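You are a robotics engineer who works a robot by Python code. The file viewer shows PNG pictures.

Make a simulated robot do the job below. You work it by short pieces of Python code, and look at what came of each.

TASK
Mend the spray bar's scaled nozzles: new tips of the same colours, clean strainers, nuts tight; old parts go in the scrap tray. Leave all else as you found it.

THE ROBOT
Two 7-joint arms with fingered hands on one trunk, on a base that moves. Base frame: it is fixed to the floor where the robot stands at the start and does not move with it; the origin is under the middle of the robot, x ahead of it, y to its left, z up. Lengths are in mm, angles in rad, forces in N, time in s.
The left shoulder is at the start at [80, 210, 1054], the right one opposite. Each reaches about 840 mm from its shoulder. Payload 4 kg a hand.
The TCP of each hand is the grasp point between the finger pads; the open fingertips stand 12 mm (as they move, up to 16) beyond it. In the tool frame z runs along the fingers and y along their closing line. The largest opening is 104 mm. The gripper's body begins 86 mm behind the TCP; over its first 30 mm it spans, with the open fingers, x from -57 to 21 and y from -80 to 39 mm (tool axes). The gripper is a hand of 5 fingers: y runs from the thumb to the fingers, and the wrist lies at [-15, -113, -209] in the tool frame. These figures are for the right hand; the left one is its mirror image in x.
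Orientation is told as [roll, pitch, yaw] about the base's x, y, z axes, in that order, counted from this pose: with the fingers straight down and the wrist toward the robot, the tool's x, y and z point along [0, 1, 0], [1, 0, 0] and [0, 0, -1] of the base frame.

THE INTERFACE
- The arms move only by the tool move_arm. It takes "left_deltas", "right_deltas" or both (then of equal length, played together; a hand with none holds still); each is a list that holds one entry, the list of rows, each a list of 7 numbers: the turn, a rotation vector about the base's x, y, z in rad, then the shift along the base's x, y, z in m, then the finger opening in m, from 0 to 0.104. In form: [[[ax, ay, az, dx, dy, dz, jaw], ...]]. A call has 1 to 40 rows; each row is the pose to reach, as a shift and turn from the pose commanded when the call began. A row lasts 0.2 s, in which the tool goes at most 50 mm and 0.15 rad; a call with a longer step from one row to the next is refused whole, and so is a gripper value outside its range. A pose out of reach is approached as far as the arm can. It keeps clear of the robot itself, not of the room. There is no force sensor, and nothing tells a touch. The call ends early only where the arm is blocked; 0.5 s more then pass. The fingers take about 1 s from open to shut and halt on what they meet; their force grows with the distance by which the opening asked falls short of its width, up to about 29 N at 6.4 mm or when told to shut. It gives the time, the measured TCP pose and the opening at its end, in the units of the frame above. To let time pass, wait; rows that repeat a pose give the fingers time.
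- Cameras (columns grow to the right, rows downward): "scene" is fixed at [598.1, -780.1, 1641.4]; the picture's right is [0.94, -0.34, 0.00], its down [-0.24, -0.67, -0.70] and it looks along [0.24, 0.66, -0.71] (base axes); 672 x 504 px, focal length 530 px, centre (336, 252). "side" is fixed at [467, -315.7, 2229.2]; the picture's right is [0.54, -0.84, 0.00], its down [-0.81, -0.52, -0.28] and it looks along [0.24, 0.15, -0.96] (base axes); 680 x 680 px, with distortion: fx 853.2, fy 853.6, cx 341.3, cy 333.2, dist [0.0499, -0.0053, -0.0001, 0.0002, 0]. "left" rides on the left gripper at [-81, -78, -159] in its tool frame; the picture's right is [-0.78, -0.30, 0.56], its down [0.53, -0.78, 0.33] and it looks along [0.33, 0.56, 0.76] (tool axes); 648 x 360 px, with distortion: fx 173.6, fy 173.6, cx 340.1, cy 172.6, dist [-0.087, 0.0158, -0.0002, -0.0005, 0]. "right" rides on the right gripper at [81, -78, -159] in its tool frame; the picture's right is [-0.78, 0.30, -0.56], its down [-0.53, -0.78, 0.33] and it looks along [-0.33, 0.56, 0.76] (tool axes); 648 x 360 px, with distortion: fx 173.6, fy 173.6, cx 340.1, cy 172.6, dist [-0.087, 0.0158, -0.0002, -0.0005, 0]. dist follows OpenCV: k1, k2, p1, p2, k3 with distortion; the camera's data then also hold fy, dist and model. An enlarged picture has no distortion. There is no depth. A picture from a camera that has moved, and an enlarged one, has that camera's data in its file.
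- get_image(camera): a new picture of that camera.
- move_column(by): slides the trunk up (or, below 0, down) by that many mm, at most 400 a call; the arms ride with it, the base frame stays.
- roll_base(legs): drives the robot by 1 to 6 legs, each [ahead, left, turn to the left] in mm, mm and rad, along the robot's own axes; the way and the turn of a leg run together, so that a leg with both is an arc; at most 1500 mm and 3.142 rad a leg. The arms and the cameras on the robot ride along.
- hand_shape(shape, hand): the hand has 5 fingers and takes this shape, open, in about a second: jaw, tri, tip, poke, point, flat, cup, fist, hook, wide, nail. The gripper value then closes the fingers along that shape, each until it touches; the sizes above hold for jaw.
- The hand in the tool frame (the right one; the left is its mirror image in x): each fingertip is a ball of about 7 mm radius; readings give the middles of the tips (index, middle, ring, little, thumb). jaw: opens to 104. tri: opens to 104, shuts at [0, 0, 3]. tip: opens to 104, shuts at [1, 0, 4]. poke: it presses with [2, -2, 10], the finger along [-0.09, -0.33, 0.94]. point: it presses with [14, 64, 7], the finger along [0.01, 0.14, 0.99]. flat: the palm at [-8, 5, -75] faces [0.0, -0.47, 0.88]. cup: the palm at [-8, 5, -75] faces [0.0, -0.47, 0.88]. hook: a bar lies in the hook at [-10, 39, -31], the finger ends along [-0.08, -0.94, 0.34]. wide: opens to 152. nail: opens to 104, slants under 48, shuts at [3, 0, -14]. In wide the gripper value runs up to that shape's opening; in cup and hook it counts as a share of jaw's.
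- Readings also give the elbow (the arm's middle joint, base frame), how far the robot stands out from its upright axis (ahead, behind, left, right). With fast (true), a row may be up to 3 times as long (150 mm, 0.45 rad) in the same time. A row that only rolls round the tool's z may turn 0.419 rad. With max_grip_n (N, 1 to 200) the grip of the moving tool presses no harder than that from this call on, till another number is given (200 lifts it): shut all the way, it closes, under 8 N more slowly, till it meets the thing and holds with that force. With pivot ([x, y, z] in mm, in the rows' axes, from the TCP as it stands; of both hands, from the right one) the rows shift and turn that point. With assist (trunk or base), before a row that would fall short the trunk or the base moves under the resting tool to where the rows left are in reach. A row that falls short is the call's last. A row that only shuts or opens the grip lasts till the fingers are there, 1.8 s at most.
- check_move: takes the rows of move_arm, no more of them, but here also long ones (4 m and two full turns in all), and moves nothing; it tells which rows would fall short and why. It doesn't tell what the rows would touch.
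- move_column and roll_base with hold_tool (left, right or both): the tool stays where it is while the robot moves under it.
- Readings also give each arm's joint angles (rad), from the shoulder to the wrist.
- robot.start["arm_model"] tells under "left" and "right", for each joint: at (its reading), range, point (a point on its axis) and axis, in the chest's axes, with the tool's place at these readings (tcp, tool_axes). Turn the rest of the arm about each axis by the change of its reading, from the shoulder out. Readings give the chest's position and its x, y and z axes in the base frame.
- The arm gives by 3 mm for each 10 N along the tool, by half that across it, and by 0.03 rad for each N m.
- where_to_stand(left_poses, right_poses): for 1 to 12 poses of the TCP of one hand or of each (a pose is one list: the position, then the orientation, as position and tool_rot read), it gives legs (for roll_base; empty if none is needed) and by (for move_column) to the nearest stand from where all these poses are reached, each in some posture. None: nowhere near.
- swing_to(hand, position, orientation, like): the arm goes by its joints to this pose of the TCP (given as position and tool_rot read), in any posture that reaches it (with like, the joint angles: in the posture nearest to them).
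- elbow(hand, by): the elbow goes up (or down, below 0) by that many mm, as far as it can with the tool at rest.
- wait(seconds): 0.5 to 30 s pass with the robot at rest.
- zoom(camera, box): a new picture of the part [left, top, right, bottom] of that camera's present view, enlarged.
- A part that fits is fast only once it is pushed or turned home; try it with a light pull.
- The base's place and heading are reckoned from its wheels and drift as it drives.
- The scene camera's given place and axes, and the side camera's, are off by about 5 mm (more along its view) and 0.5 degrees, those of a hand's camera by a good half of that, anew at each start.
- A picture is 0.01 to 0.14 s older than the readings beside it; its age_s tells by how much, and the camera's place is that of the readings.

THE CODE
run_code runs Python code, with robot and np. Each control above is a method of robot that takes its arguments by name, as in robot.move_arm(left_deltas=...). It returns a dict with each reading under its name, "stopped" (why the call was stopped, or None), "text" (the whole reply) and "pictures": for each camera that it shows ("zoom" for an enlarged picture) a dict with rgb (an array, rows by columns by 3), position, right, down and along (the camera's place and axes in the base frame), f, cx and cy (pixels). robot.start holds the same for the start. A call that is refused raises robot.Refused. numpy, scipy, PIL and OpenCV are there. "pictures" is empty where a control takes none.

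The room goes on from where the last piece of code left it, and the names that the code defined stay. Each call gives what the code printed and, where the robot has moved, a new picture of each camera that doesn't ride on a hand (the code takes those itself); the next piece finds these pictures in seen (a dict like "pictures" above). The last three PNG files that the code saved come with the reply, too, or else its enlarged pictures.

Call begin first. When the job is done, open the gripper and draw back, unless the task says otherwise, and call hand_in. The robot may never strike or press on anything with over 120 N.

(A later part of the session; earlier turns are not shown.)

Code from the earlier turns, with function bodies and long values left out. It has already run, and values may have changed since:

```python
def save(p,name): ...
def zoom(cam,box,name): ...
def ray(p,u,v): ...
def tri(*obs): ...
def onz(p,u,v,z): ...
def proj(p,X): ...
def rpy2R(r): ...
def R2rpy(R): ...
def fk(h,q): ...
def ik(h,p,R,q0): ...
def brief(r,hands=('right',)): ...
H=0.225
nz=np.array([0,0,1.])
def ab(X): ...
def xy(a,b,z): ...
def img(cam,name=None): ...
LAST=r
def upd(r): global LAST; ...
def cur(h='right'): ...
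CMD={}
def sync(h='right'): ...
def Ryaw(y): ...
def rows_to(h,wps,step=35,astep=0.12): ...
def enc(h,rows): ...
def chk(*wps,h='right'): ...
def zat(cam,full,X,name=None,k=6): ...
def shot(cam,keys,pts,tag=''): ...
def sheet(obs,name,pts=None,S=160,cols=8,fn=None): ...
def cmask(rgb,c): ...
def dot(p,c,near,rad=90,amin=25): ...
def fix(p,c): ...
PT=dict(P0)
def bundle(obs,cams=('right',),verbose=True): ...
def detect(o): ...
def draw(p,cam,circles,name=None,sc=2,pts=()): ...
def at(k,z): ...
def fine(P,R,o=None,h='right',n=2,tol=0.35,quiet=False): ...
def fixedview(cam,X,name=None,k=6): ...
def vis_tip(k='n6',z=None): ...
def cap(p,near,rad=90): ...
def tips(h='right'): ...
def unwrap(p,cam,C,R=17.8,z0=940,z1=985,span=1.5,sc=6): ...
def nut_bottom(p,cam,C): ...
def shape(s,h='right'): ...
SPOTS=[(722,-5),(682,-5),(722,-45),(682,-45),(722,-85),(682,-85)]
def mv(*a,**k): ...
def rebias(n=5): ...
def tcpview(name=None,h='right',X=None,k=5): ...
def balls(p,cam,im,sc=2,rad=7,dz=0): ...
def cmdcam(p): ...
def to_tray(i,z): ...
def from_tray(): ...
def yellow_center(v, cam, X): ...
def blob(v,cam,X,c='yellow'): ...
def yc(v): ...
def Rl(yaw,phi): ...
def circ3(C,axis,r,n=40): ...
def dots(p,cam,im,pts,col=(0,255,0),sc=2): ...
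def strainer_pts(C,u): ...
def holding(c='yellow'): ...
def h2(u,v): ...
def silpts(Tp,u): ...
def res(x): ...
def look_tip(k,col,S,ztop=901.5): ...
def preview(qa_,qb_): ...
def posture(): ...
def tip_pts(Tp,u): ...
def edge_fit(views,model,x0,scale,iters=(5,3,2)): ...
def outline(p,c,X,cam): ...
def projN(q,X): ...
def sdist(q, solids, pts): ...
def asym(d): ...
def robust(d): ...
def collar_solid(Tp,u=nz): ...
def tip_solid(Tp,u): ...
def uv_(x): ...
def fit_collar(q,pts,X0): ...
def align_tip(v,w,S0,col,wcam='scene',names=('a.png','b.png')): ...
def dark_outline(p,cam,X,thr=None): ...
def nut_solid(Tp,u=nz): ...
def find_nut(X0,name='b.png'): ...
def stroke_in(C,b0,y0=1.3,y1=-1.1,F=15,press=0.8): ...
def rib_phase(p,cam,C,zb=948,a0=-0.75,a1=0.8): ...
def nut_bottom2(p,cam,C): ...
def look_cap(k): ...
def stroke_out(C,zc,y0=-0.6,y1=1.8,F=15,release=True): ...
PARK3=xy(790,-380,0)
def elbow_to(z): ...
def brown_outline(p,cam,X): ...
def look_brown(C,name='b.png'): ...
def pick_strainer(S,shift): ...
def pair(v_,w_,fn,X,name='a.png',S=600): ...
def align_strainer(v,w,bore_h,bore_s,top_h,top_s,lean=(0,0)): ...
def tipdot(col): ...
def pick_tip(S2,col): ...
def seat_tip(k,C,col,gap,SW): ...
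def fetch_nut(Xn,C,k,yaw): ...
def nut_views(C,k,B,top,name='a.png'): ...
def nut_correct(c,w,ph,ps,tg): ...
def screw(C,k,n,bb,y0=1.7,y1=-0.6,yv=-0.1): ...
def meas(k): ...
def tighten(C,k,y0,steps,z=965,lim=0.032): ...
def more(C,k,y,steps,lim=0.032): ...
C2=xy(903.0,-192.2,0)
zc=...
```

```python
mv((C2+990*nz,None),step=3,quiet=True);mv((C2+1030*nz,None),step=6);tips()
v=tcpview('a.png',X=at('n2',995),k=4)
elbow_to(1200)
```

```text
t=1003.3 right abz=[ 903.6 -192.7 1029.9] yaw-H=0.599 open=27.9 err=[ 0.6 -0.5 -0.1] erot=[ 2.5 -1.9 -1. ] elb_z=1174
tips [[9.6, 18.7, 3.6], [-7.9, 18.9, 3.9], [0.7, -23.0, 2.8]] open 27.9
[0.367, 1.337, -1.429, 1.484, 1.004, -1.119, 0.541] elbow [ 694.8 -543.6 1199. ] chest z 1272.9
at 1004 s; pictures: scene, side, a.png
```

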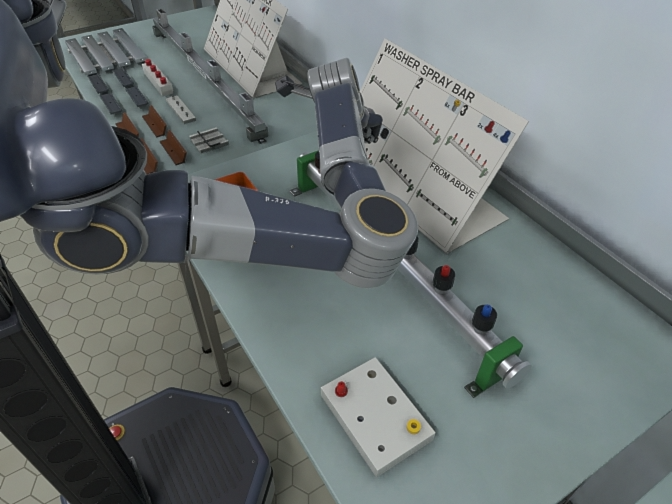

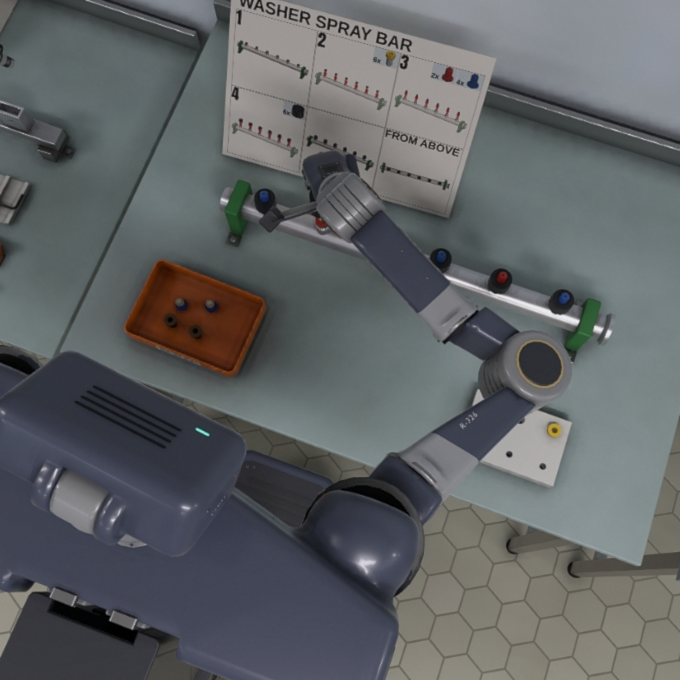

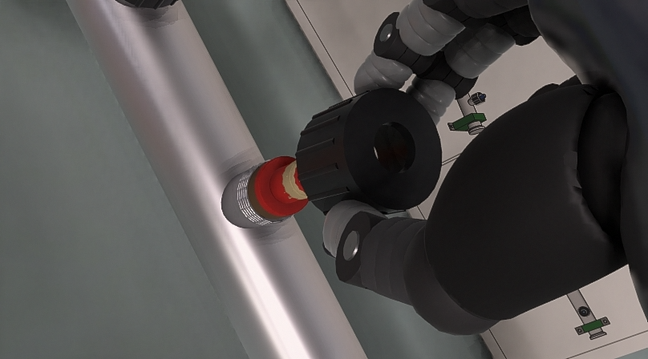

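```python
print(ab(PARK3))
mv((xy(850,-260,1035),H+0.4),(PARK3+990*nz,H+0.1),step=20,astep=0.07);tips();posture()
mv((PARK3+890*nz,None),step=14,quiet=True);tcpview('a.png',k=4)
mv((PARK3+875*nz,None),step=5,quiet=True);mv((PARK3+871.6*nz,None),step=2);tips()
mv((None,None,58),quiet=True);mv((PARK3+905*nz,None),step=8,quiet=True)
Xn=find_nut(PARK3+881.4*nz)
```

```text
[ 790. -380.    0.]
t=1007.2 right abz=[ 789.3 -379.7  990.6] yaw-H=0.100 open=27.9 err=[-0.7  0.3  0.6] erot=[ 1.8  2.2 -0. ] elb_z=1166
tips [[9.6, 18.7, 3.6], [-7.8, 17.9, 4.2], [-0.1, -23.5, 2.9]] open 27.9
[1.075, 1.189, -1.691, 2.119, 0.653, -1.295, 0.995] elbow [ 544.4 -673.5 1165.8] chest z 1272.2
t=1011.3 right abz=[ 790.  -381.   872.8] yaw-H=0.100 open=26.3 err=[ 0.  -1.   1.2] erot=[ 0.8  2.1 -0. ] elb_z=1112
tips [[9.3, 19.2, 3.9], [-8.2, 19.3, 4.3], [-0.1, -23.5, 2.9]] open 26.3
nut at [ 784.5 -375.2  881.4]
at 1015 s; pictures: scene, side, a.png, b.png
```

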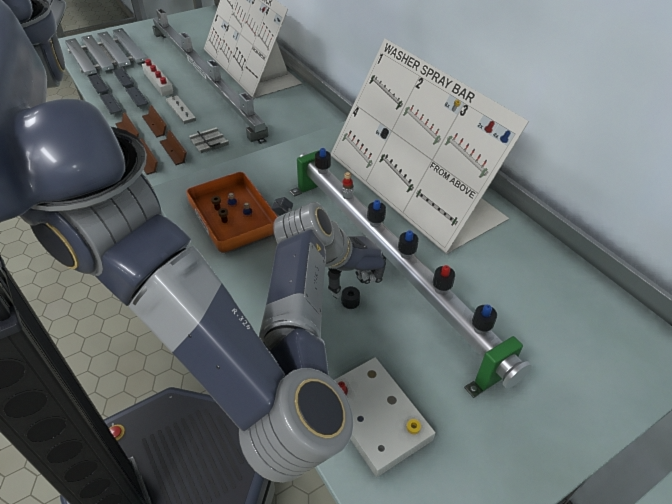

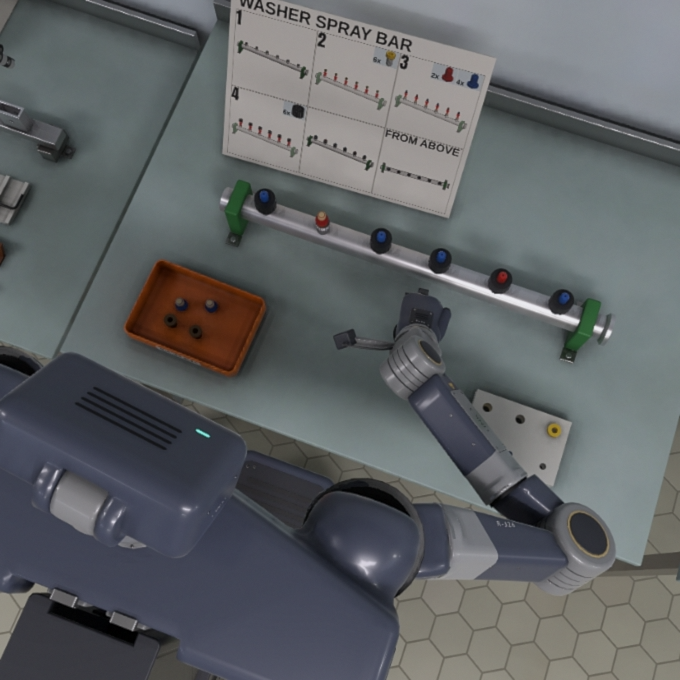

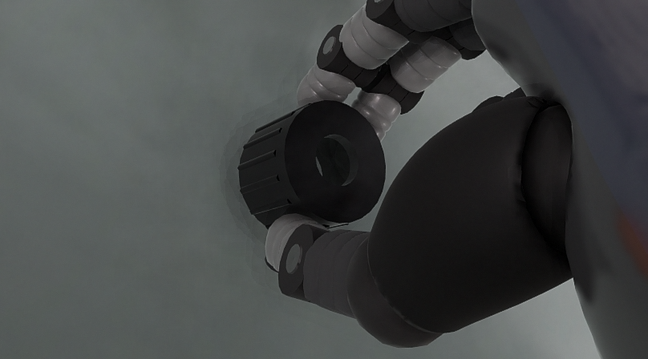

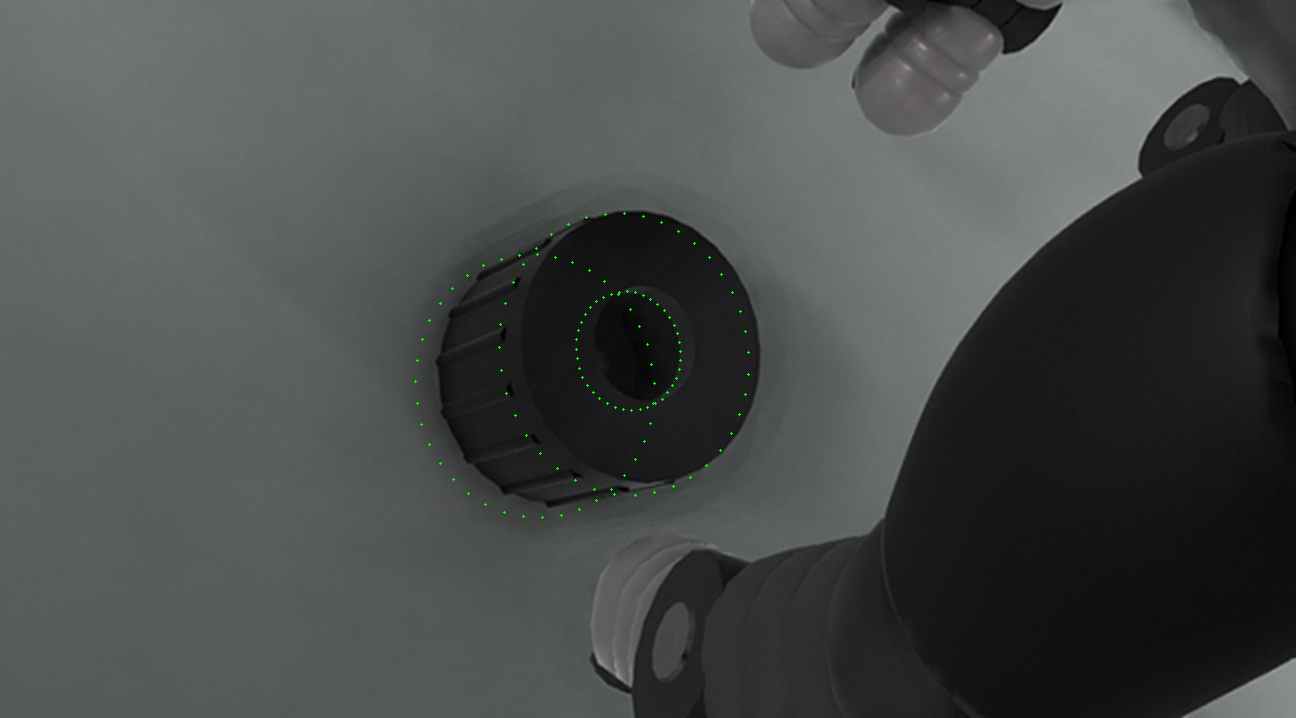

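```python
mv((PARK3+1000*nz,None),step=25,quiet=True)
mv((xy(860,-250,1040),None),(C2+1035*nz,H+0.1),step=30,quiet=True);posture()
shape('tip');mv((None,None,32),quiet=True)
mv((C2+1005*nz,None),step=10)
X,o=look_cap('n2');print(ab(X-C2))
```

```text
[0.234, 1.339, -1.414, 1.496, 0.745, -1.421, 1.129] elbow [ 706.  -507.7 1202.5] chest z 1275.4
[[2.0, 57.3, 2.7], [-9.5, -1.5, -44.1], [-24.6, -7.9, -54.2], [-35.6, -8.6, -61.3], [0.4, -58.7, 2.1]] 97.4
t=1022.1 right abz=[ 902.8 -192.7 1005.4] yaw-H=0.102 open=32.9 err=[-0.2 -0.5  0.4] erot=[1.6 4.2 2. ] elb_z=1187
cap at [ 902.  -190.7  990.2]
[-1.   1.5  0. ]
at 1022 s; pictures: scene, side, 1228_zoom.png
```

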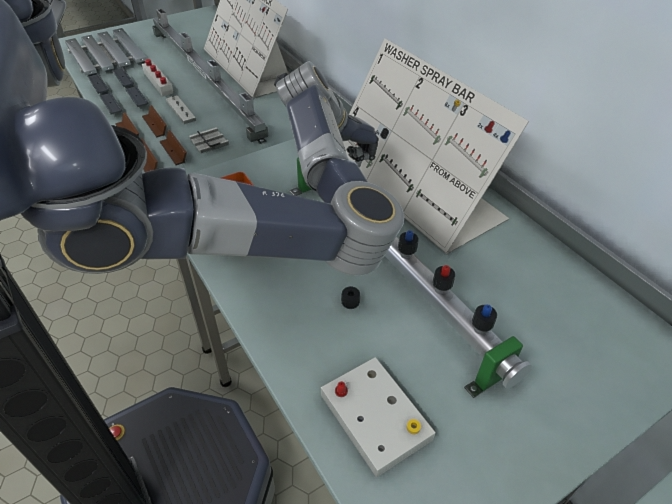

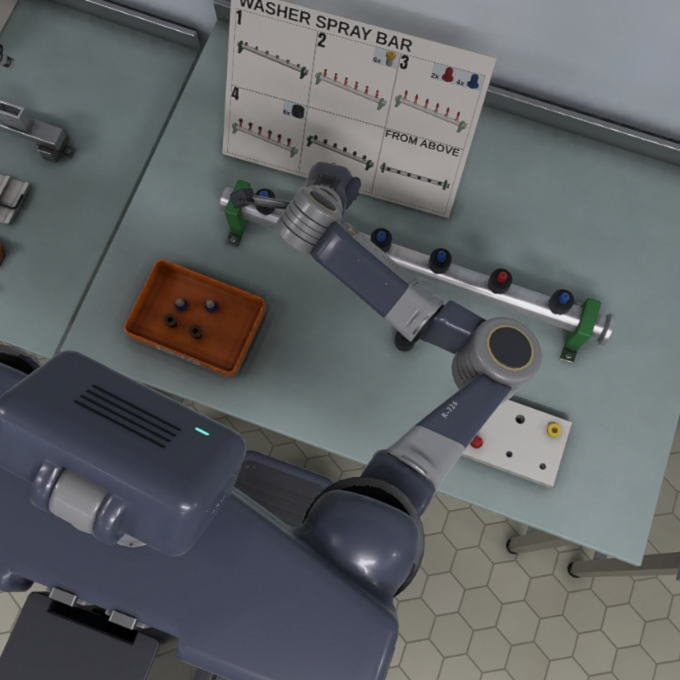

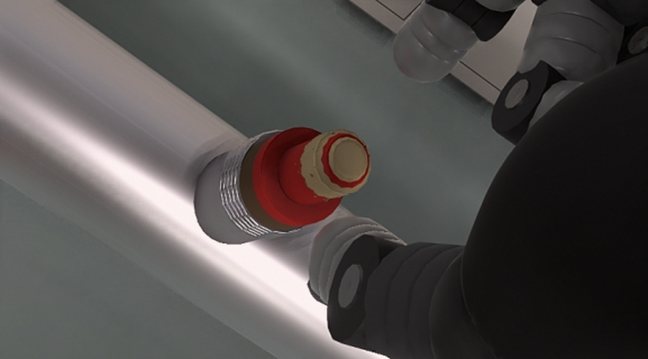

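```python
G=(X+C2)/2-CMD['right'][1]@np.array([0.7,0,0])
mv((G+983.5*nz,None),step=6);mv((None,None,0),max_grip_n=5);tips();tcpview('a.png',k=6)
mv((G+995*nz,None),step=2.5,quiet=True);mv((G+1012*nz,None),step=5);tips();tcpview('b.png',X=at('n2',990),k=5)
```

```text
t=1023.3 right abz=[ 903.4 -192.3  983.2] yaw-H=0.102 open=32.9 err=[ 0.8 -0.1 -0.3] erot=[1.6 4.2 2. ] elb_z=1178
t=1025.2 right abz=[ 903.6 -192.2  983.5] yaw-H=0.102 open=9.4 err=[ 1.  -0.1  0. ] erot=[1.8 2.2 2. ] elb_z=1176
tips [[1.1, 10.8, 3.6], [-8.9, -3.6, -53.1], [0.3, -13.7, 3.1]] open 9.4
t=1027.7 right abz=[ 902.  -192.4 1013.1] yaw-H=0.102 open=9.3 err=[-0.6 -0.2  1.1] erot=[1.8 2.2 2. ] elb_z=1186
tips [[0.9, 10.4, 3.7], [-8.2, -2.9, -56.8], [0.3, -13.7, 3.1]] open 9.3
at 1028 s; pictures: scene, side, a.png, b.png
```

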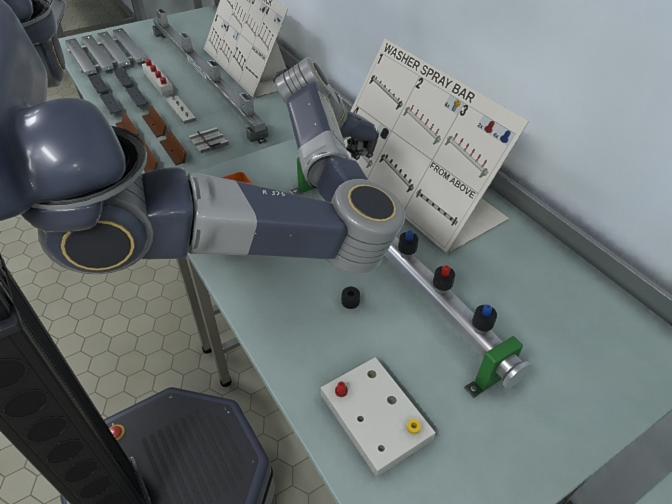

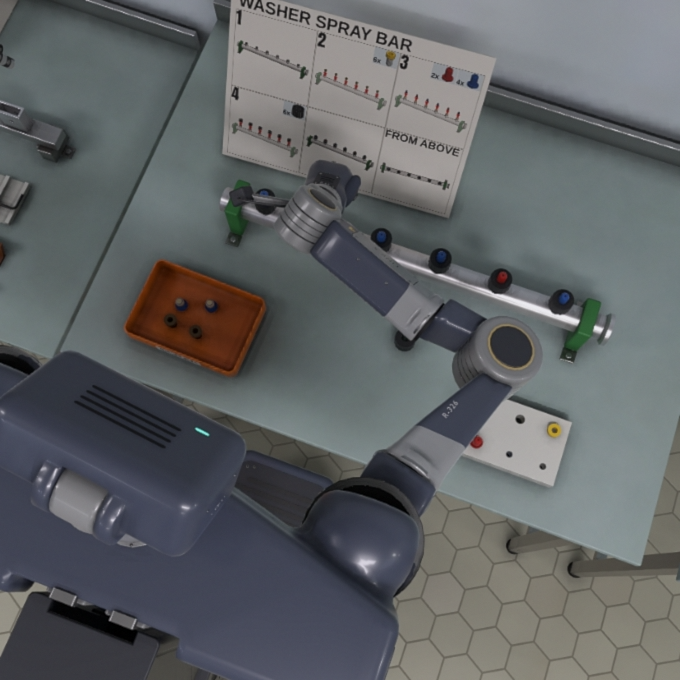

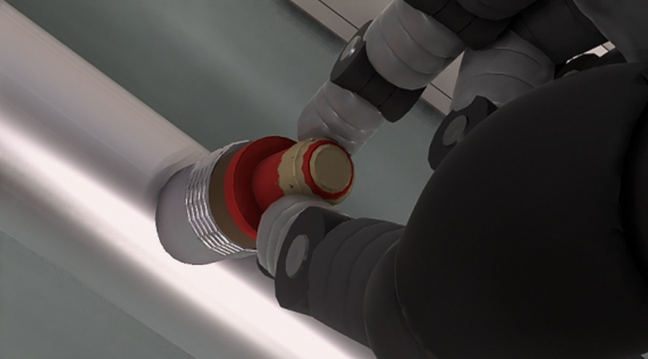

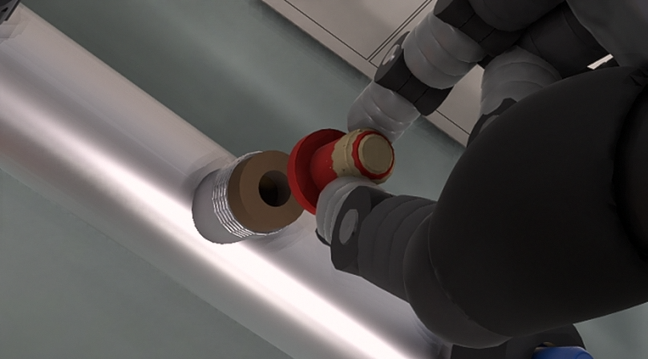

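```python
print(SPOTS)
to_tray(4,884);tcpview('a.png',k=3)
mv((None,None,26),quiet=True);mv((CMD['right'][0]+90*nz,None),step=15);tcpview('b.png',X=xy(702,-50,865),k=2.5);posture()
```

```text
[(722, -5), (682, -5), (733, -52), (678, -50), (728, -90), (688, -88)]
t=1031.0 right abz=[726.8 -90.2 934.6] yaw-H=1.103 open=9.3 err=[-1.2 -0.2 -0.4] erot=[-0.9  2.7  3. ] elb_z=1139
tips [[0.9, 10.4, 3.7], [-8.2, -2.9, -56.8], [0.3, -13.7, 3.1]] open 9.3
t=1035.7 right abz=[727.6 -90.8 974.8] yaw-H=1.103 open=24.7 err=[-0.4 -0.8  0.8] erot=[0. 0. 3.] elb_z=1163
[0.22, 1.196, -1.595, 1.765, 0.897, -1.04, 0.513] elbow [ 698.6 -500.5 1163.4] chest z 1272.4
at 1036 s; pictures: scene, side, a.png, b.png
```

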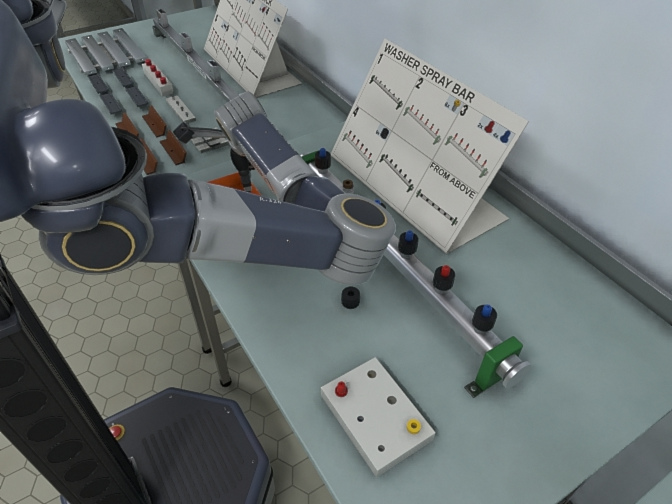

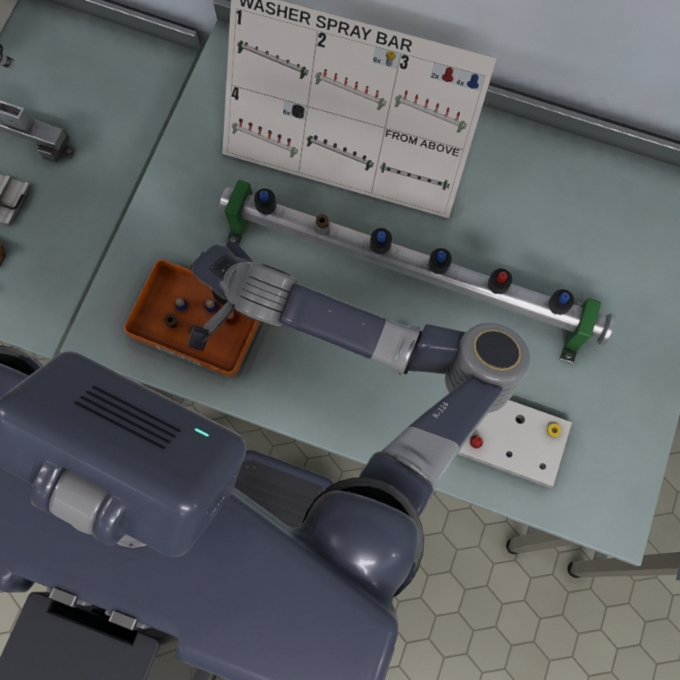

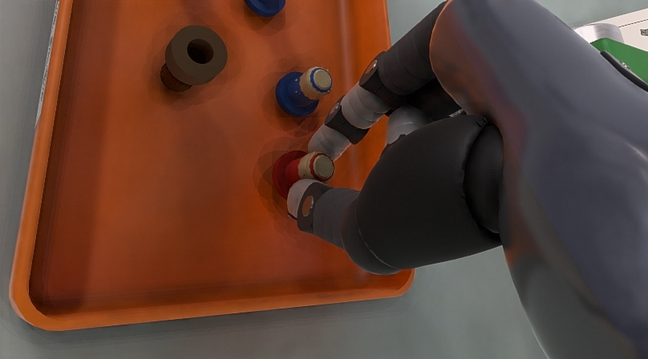

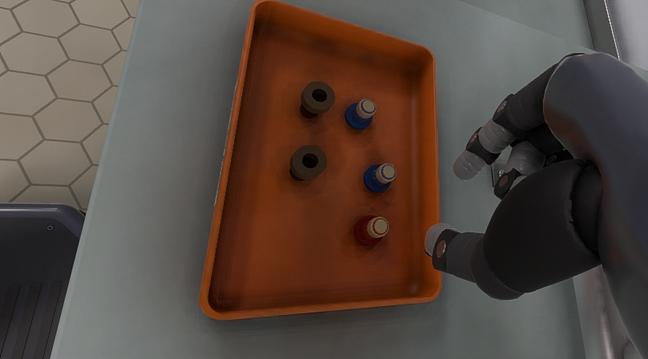

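```python
mv((xy(790,-130,1040),H+0.7),(C2+1030*nz,H+0.1),step=30,quiet=True)
shape('tri');mv((None,None,40),quiet=True)
mv((C2+990*nz,None),step=10)
X=look_brown(C2);print(ab(X-C2))
```

```text
[[5.7, 53.1, 4.2], [-9.0, 51.9, 5.4], [-25.3, -6.3, -54.6], [-36.0, -8.8, -61.9], [0.0, -59.6, 1.7]] 94.3
t=1042.2 right abz=[ 903.4 -193.3  991.1] yaw-H=0.098 open=40.4 err=[ 0.4 -1.1  1.1] erot=[-3.3  2.7 -2. ] elb_z=1175
collar at [ 902.7 -190.2  967.3]
[-0.3  2.   0. ]
at 1042 s; pictures: scene, side, b.png
```

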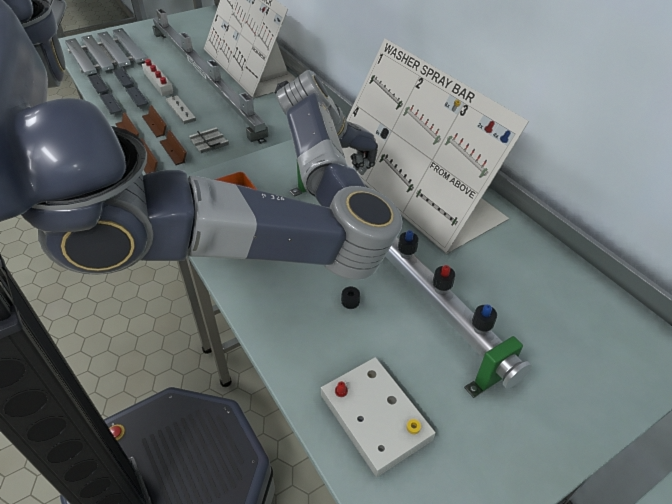

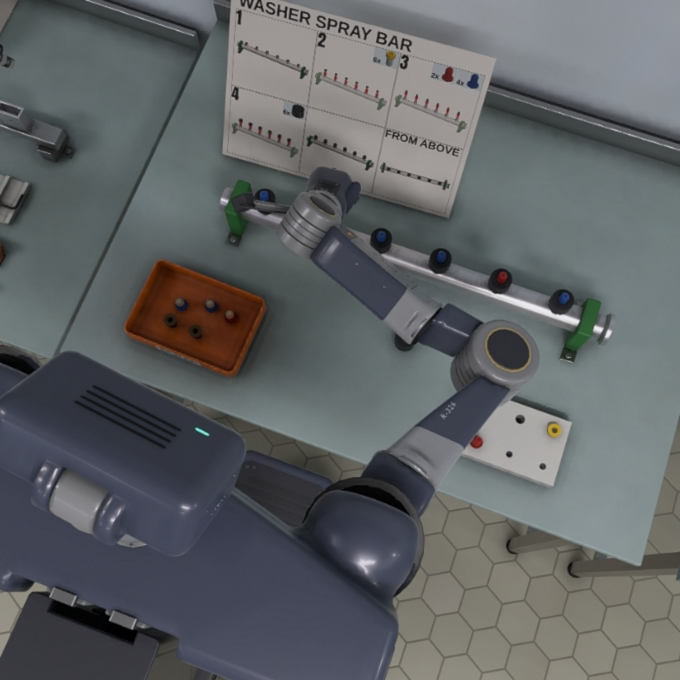

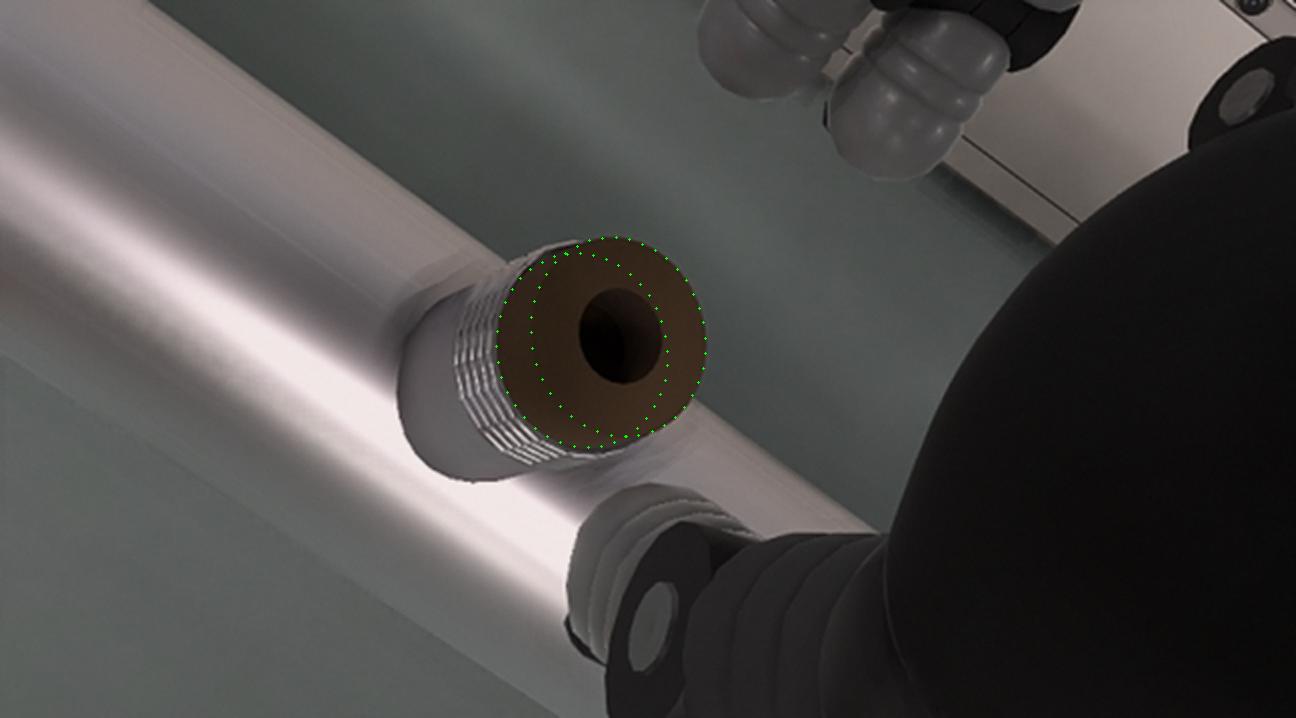

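```python
G=(X+C2)/2
mv((G+972*nz,None),step=6,quiet=True);mv((G+965.2*nz,None),step=3);mv((None,None,0),max_grip_n=5);tips();tcpview('a.png',k=6)
mv((G+975*nz,None),step=1.5);tips();tcpview('b.png',k=6)
```

```text
t=1044.4 right abz=[ 903.4 -191.9  964.8] yaw-H=0.101 open=40.4 err=[ 0.5 -0.7 -0.4] erot=[-4.4  3.6  1. ] elb_z=1164
t=1046.1 right abz=[ 902.7 -192.9  966. ] yaw-H=0.099 open=15.2 err=[-0.1 -1.7  0.8] erot=[-5.3  2.5 -1. ] elb_z=1164
tips [[9.2, 11.9, 4.1], [-8.8, 13.1, 4.2], [0.0, -17.0, 2.5]] open 15.2
t=1047.8 right abz=[ 902.3 -190.8  974.9] yaw-H=0.101 open=12.8 err=[-0.6  0.4 -0.1] erot=[-2.4  3.8  1. ] elb_z=1171
tips [[9.2, 11.9, 4.1], [-8.1, 12.4, 4.0], [0.9, -17.6, 2.6]] open 12.8
at 1048 s; pictures: scene, side, a.png, b.png
```

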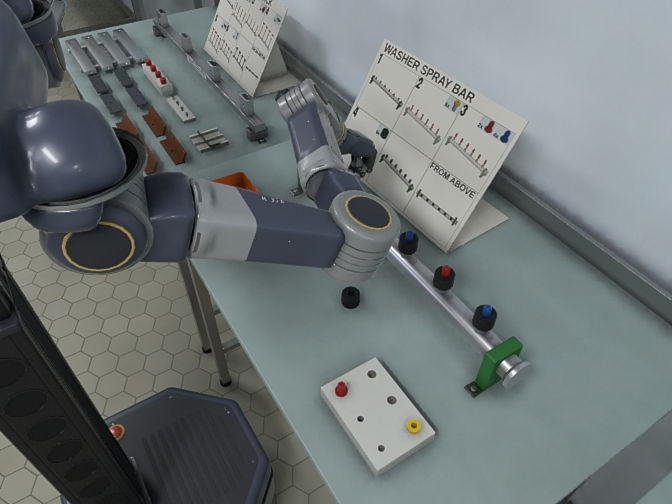

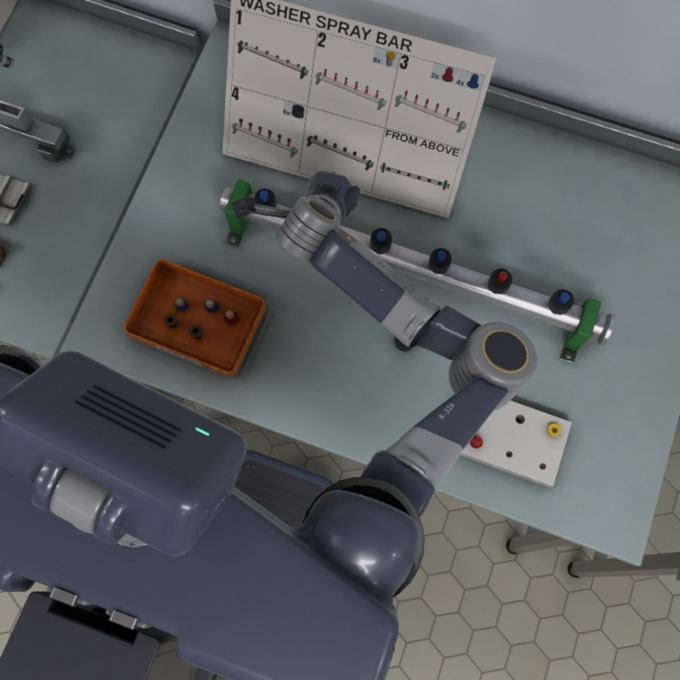

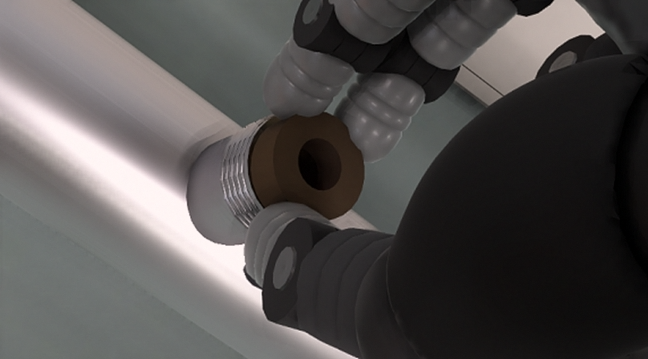

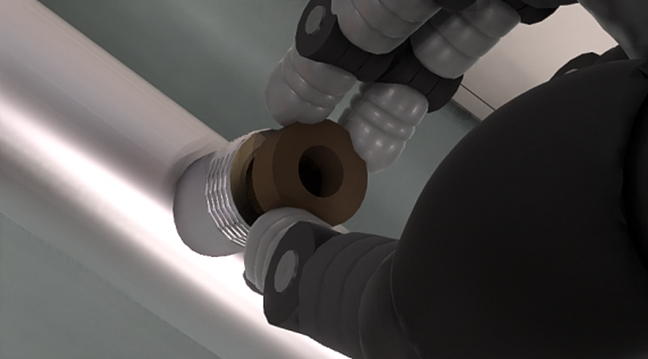

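```python
mv((G+992*nz,None),step=2,quiet=True);mv((G+1010*nz,None),step=4);tips();tcpview('a.png',k=5)
assert LAST['right_opening']>8
to_tray(5,888);tcpview('b.png',k=3)
```

```text
t=1051.3 right abz=[ 902.3 -191.7 1010.1] yaw-H=0.097 open=11.3 err=[-0.6 -0.6  0.1] erot=[-4.4  3.6 -3. ] elb_z=1185
tips [[9.2, 11.9, 4.1], [-8.1, 12.4, 4.0], [1.1, -17.9, 2.9]] open 11.3
t=1054.6 right abz=[687.1 -88.9 935.6] yaw-H=1.099 open=11.3 err=[-0.9 -0.9  0.6] erot=[ 3.6  0.4 -1. ] elb_z=1138
tips [[9.2, 11.9, 4.1], [-8.1, 12.4, 4.0], [1.1, -17.9, 2.9]] open 11.3
at 1056 s; pictures: scene, side, a.png, b.png
```

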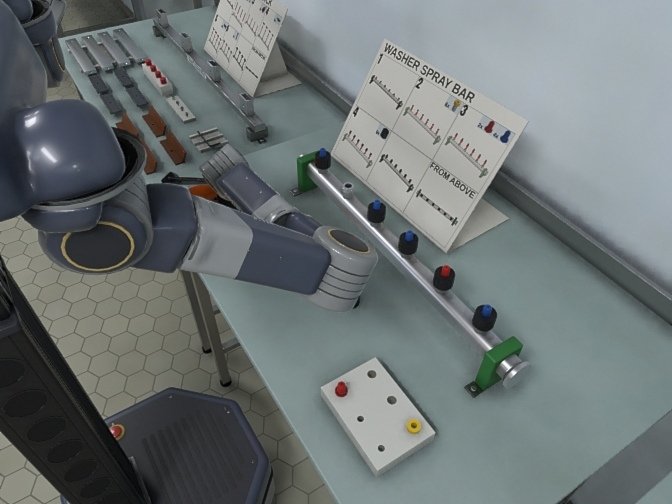

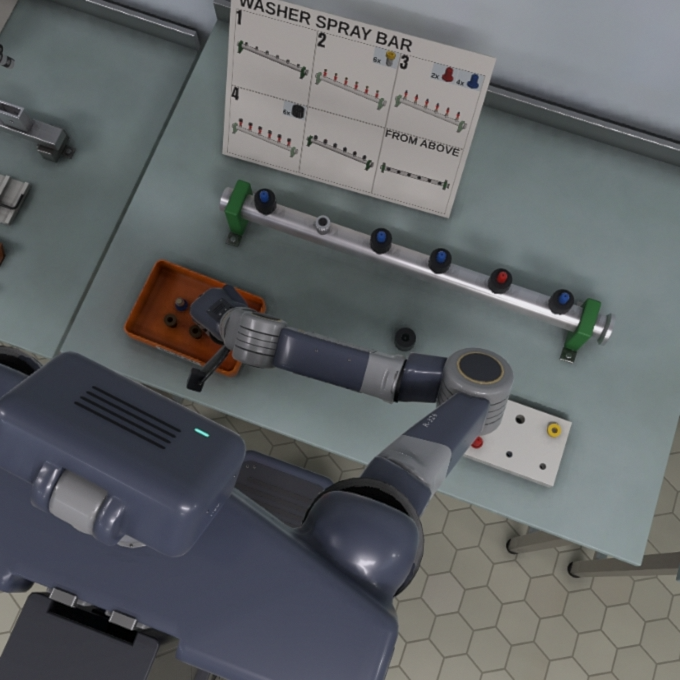

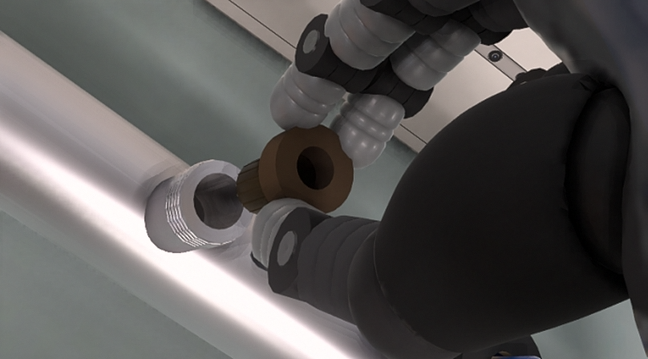

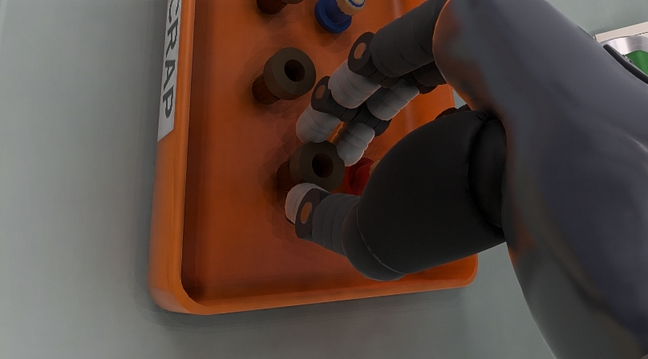

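```python
mv((None,None,30),quiet=True);mv((CMD['right'][0]+100*nz,None),step=15);tcpview('a.png',X=xy(702,-50,865),k=2.5)
elbow_to(1200)
S=PT['s3']*[1,1,0]
mv((xy(780,-250,1030),H+0.5),(xy(770,-500,1010),H-0.2),(S+970*nz,H-0.6),step=30);posture()
mv((S+915*nz,None),step=12);posture()
v=tcpview('b.png',X=S+882*nz,k=6);q,u_,v_=blob(cmdcam(v),'right',S+882*nz);Sa=onz(q,u_,v_,882.3);print(ab(Sa))
```

```text
t=1059.0 right abz=[688.4 -89.4 988.8] yaw-H=1.099 open=31.8 err=[ 0.4 -1.4  0.8] erot=[ 3.6  0.4 -1. ] elb_z=1163
[0.183, 1.316, -1.672, 1.885, 0.881, -1.042, 0.735] elbow [ 710.4 -493.1 1194.9] chest z 1270.9
t=1064.8 right abz=[ 721.1 -652.4  970.3] yaw-H=-0.594 open=31.8 err=[ 0.3 -1.3  0.3] erot=[ 0.3 -1.4  6. ] elb_z=1202
[1.845, 1.314, -1.826, 2.047, 0.686, -1.072, 1.012] elbow [ 328.5 -694.9 1202.2] chest z 1275.7
t=1066.3 right abz=[ 721.7 -651.7  915.7] yaw-H=-0.601 open=31.8 err=[ 0.8 -0.6  0.7] erot=[-1.3  3.3 -1. ] elb_z=1199
[1.812, 1.286, -2.002, 1.963, 0.524, -0.951, 1.147] elbow [ 339.9 -698.  1199.3] chest z 1271.7
[ 721.4 -650.3  882.3]
at 1066 s; pictures: scene, side, a.png, b.png
```

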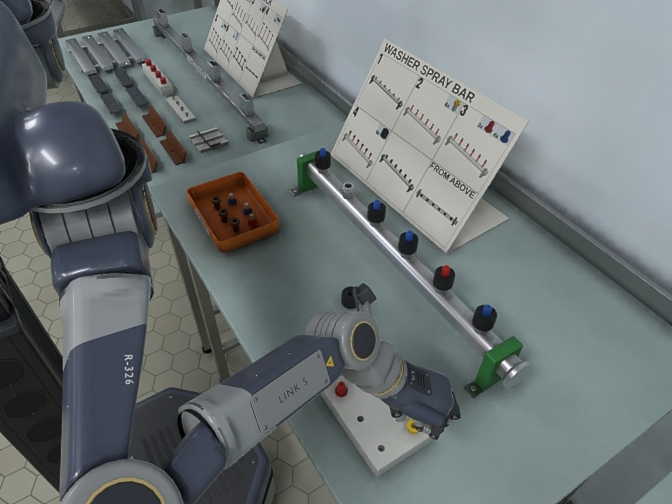

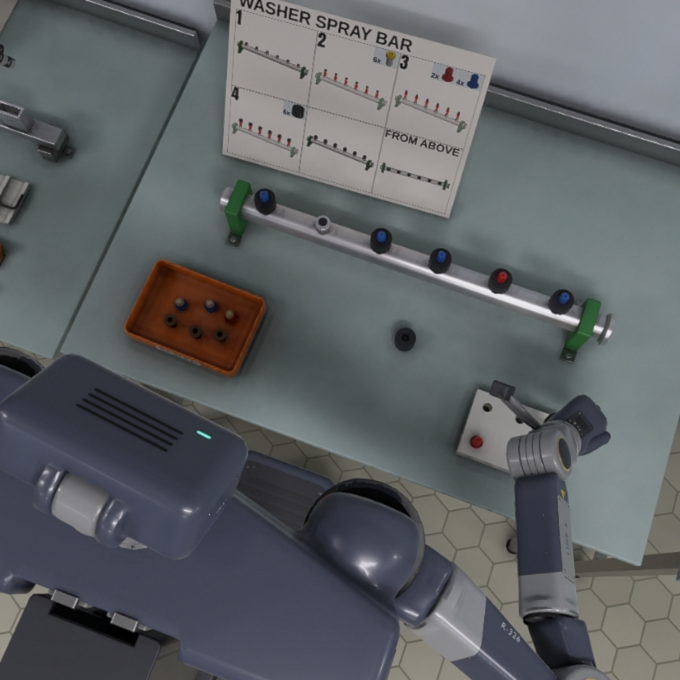

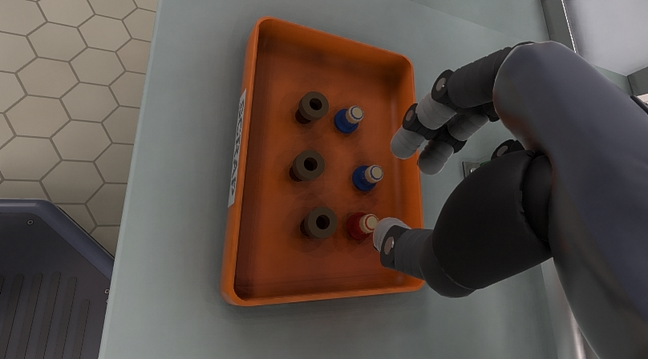

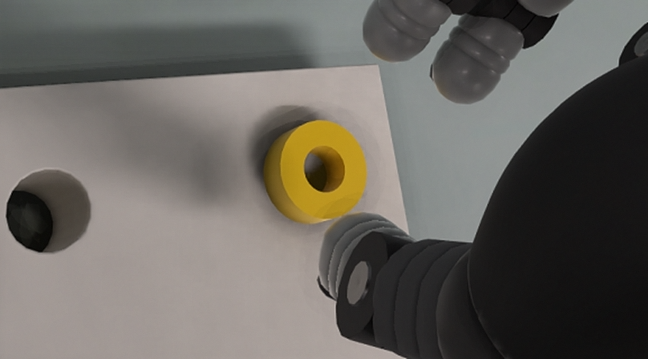

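```python
mv((S+915*nz,H-1.3),astep=0.14,quiet=True);mv((S+905*nz,None),step=6);posture()
v=tcpview('b.png',X=S+882*nz,k=6);q,u_,v_=blob(cmdcam(v),'right',S+882*nz);Sb=onz(q,u_,v_,882.3);print(ab(Sb))
```

```text
t=1068.9 right abz=[ 720.6 -650.3  905.4] yaw-H=-1.298 open=31.8 err=[-0.3  0.9  0.4] erot=[0.7 1.2 2. ] elb_z=1134
[1.576, 1.07, -1.881, 1.892, 0.36, -1.58, 1.758] elbow [ 405.6 -684.6 1133.6] chest z 1272.9
[ 721.7 -651.   882.3]
at 1069 s; pictures: scene, side, b.png
```

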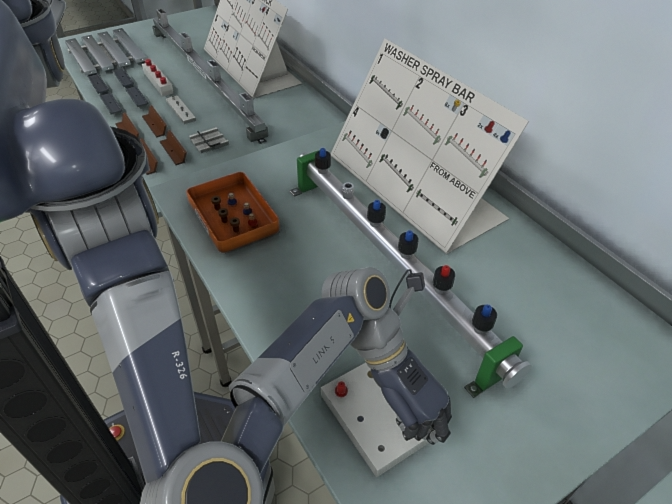

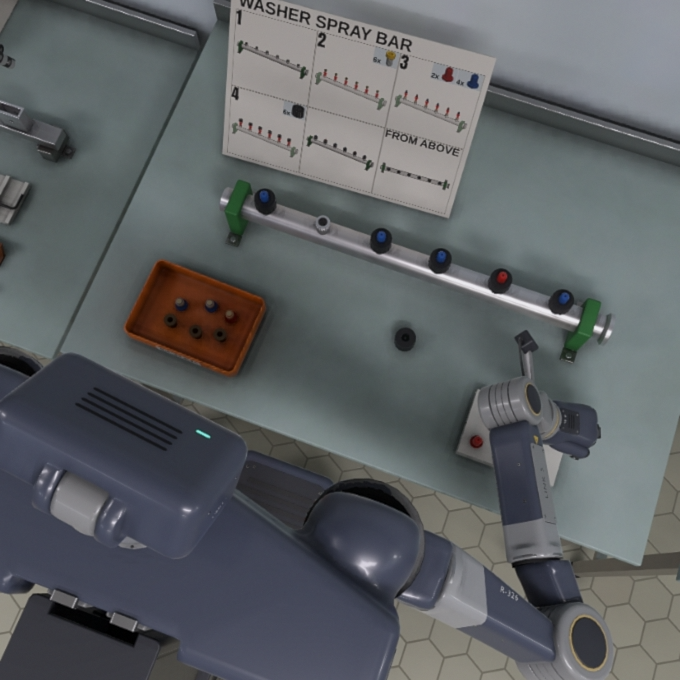

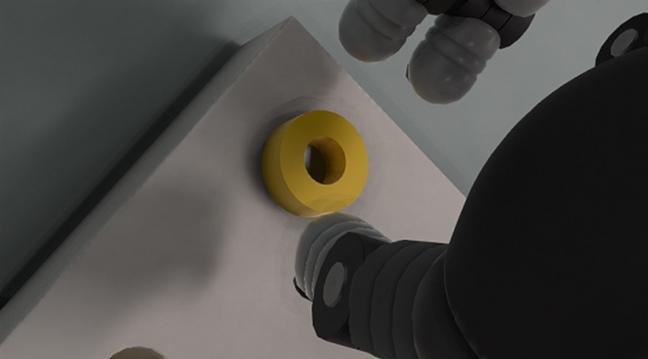

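```python
S=((Sa+2*Sb)/3)*[1,1,0]
mv((S+905*nz,None),quiet=True)
S2=pick_strainer(S,xy(-14,14,0))
```

```text
t=1073.0 right abz=[ 721.1 -651.5  888.7] yaw-H=-1.298 open=24.6 err=[-0.5 -0.7  3.2] erot=[-1.2  0.7  2. ] elb_z=1132
tips [[7.7, 19.0, 3.6], [-9.6, 19.8, 4.5], [0.1, -20.6, 3.0]] open 24.6
t=1073.9 right abz=[ 721.3 -651.3  889.1] yaw-H=-1.298 open=10.8 err=[-0.3 -0.6  3.6] erot=[ 1.2 -0.7  2. ] elb_z=1132
tips [[9.2, 10.3, 4.4], [-8.3, 12.0, 4.3], [-0.4, -17.1, 4.0]] open 10.8
[-41.9 191.1]
tips [[9.2, 10.3, 4.4], [-8.3, 12.0, 4.3], [0.4, -17.4, 2.7]] open 11.6
[-43.4 188.6] 11.6
t=1079.5 right abz=[ 707.1 -636.3  909.8] yaw-H=-1.298 open=12.1 err=[-0.5  0.5  0.4] erot=[0.7 1.2 2. ] elb_z=1136
tips [[9.4, 11.9, 4.3], [-7.8, 12.6, 4.4], [0.4, -17.4, 2.7]] open 12.1
[-42.2 187.1]
at 1080 s; pictures: scene, side, a.png
```

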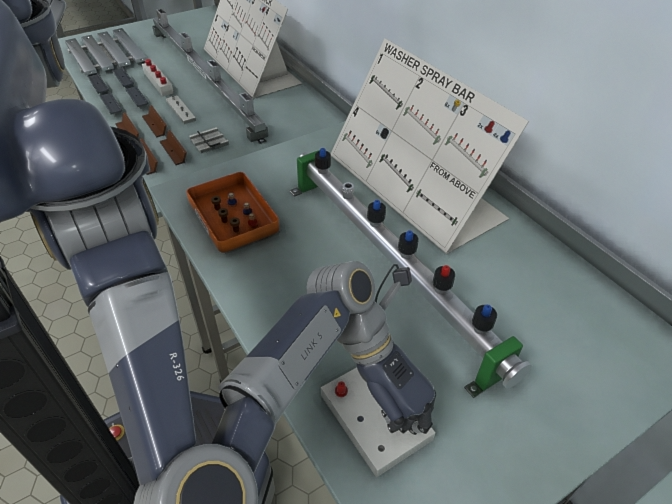

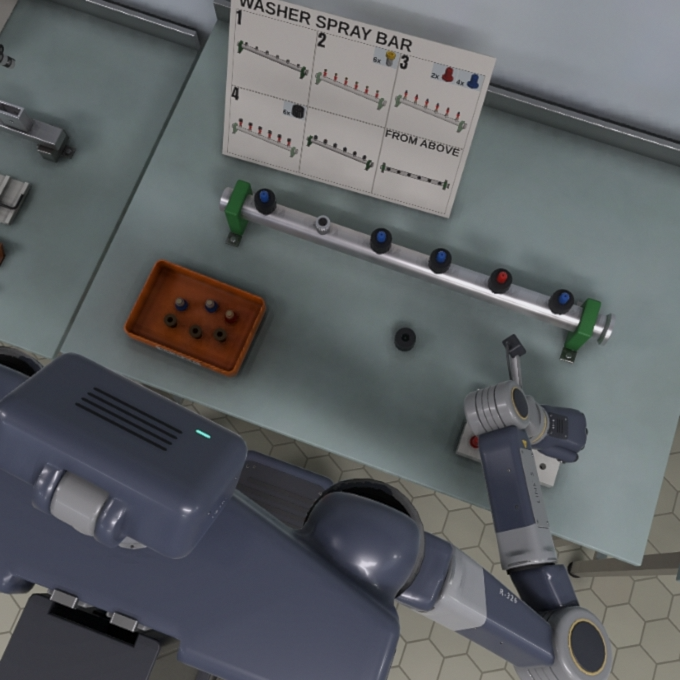

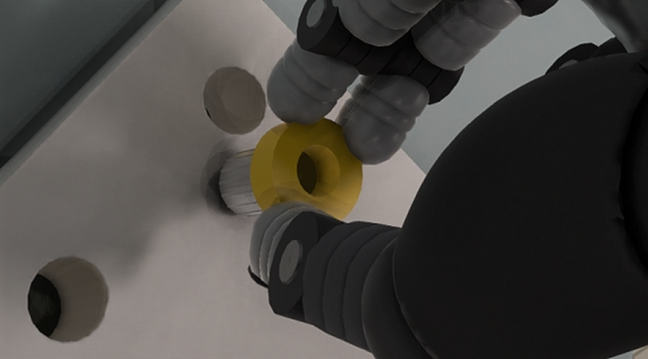

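```python
mv((None,None,22.5));v=tcpview('a.png',k=6);print(yc(v));tips()
mv((S2+906.3*nz,None),step=1.5,quiet=True);v=tcpview(k=6);print(yc(v))
mv((None,None,0),max_grip_n=5);tips();v=tcpview('b.png',k=6);print(yc(v))
```

```text
t=1080.8 right abz=[ 706.9 -636.   909.7] yaw-H=-1.298 open=20.9 err=[-0.7  0.7  0.3] erot=[0.7 1.2 2. ] elb_z=1136
[-43.2 186.2]
tips [[9.1, 18.5, 4.3], [-8.1, 18.8, 4.3], [-0.2, -18.4, 3.2]] open 20.9
[-35.1 185.2]
t=1082.8 right abz=[ 708.6 -637.6  906.7] yaw-H=-1.298 open=9.7 err=[ 1.  -0.8  0.4] erot=[0.2 3.2 2. ] elb_z=1136
tips [[8.2, 12.3, 5.0], [-9.4, 13.4, 4.0], [-0.5, -14.5, 3.6]] open 9.7
[-31.  176.9]
at 1083 s; pictures: scene, side, a.png, b.png
```

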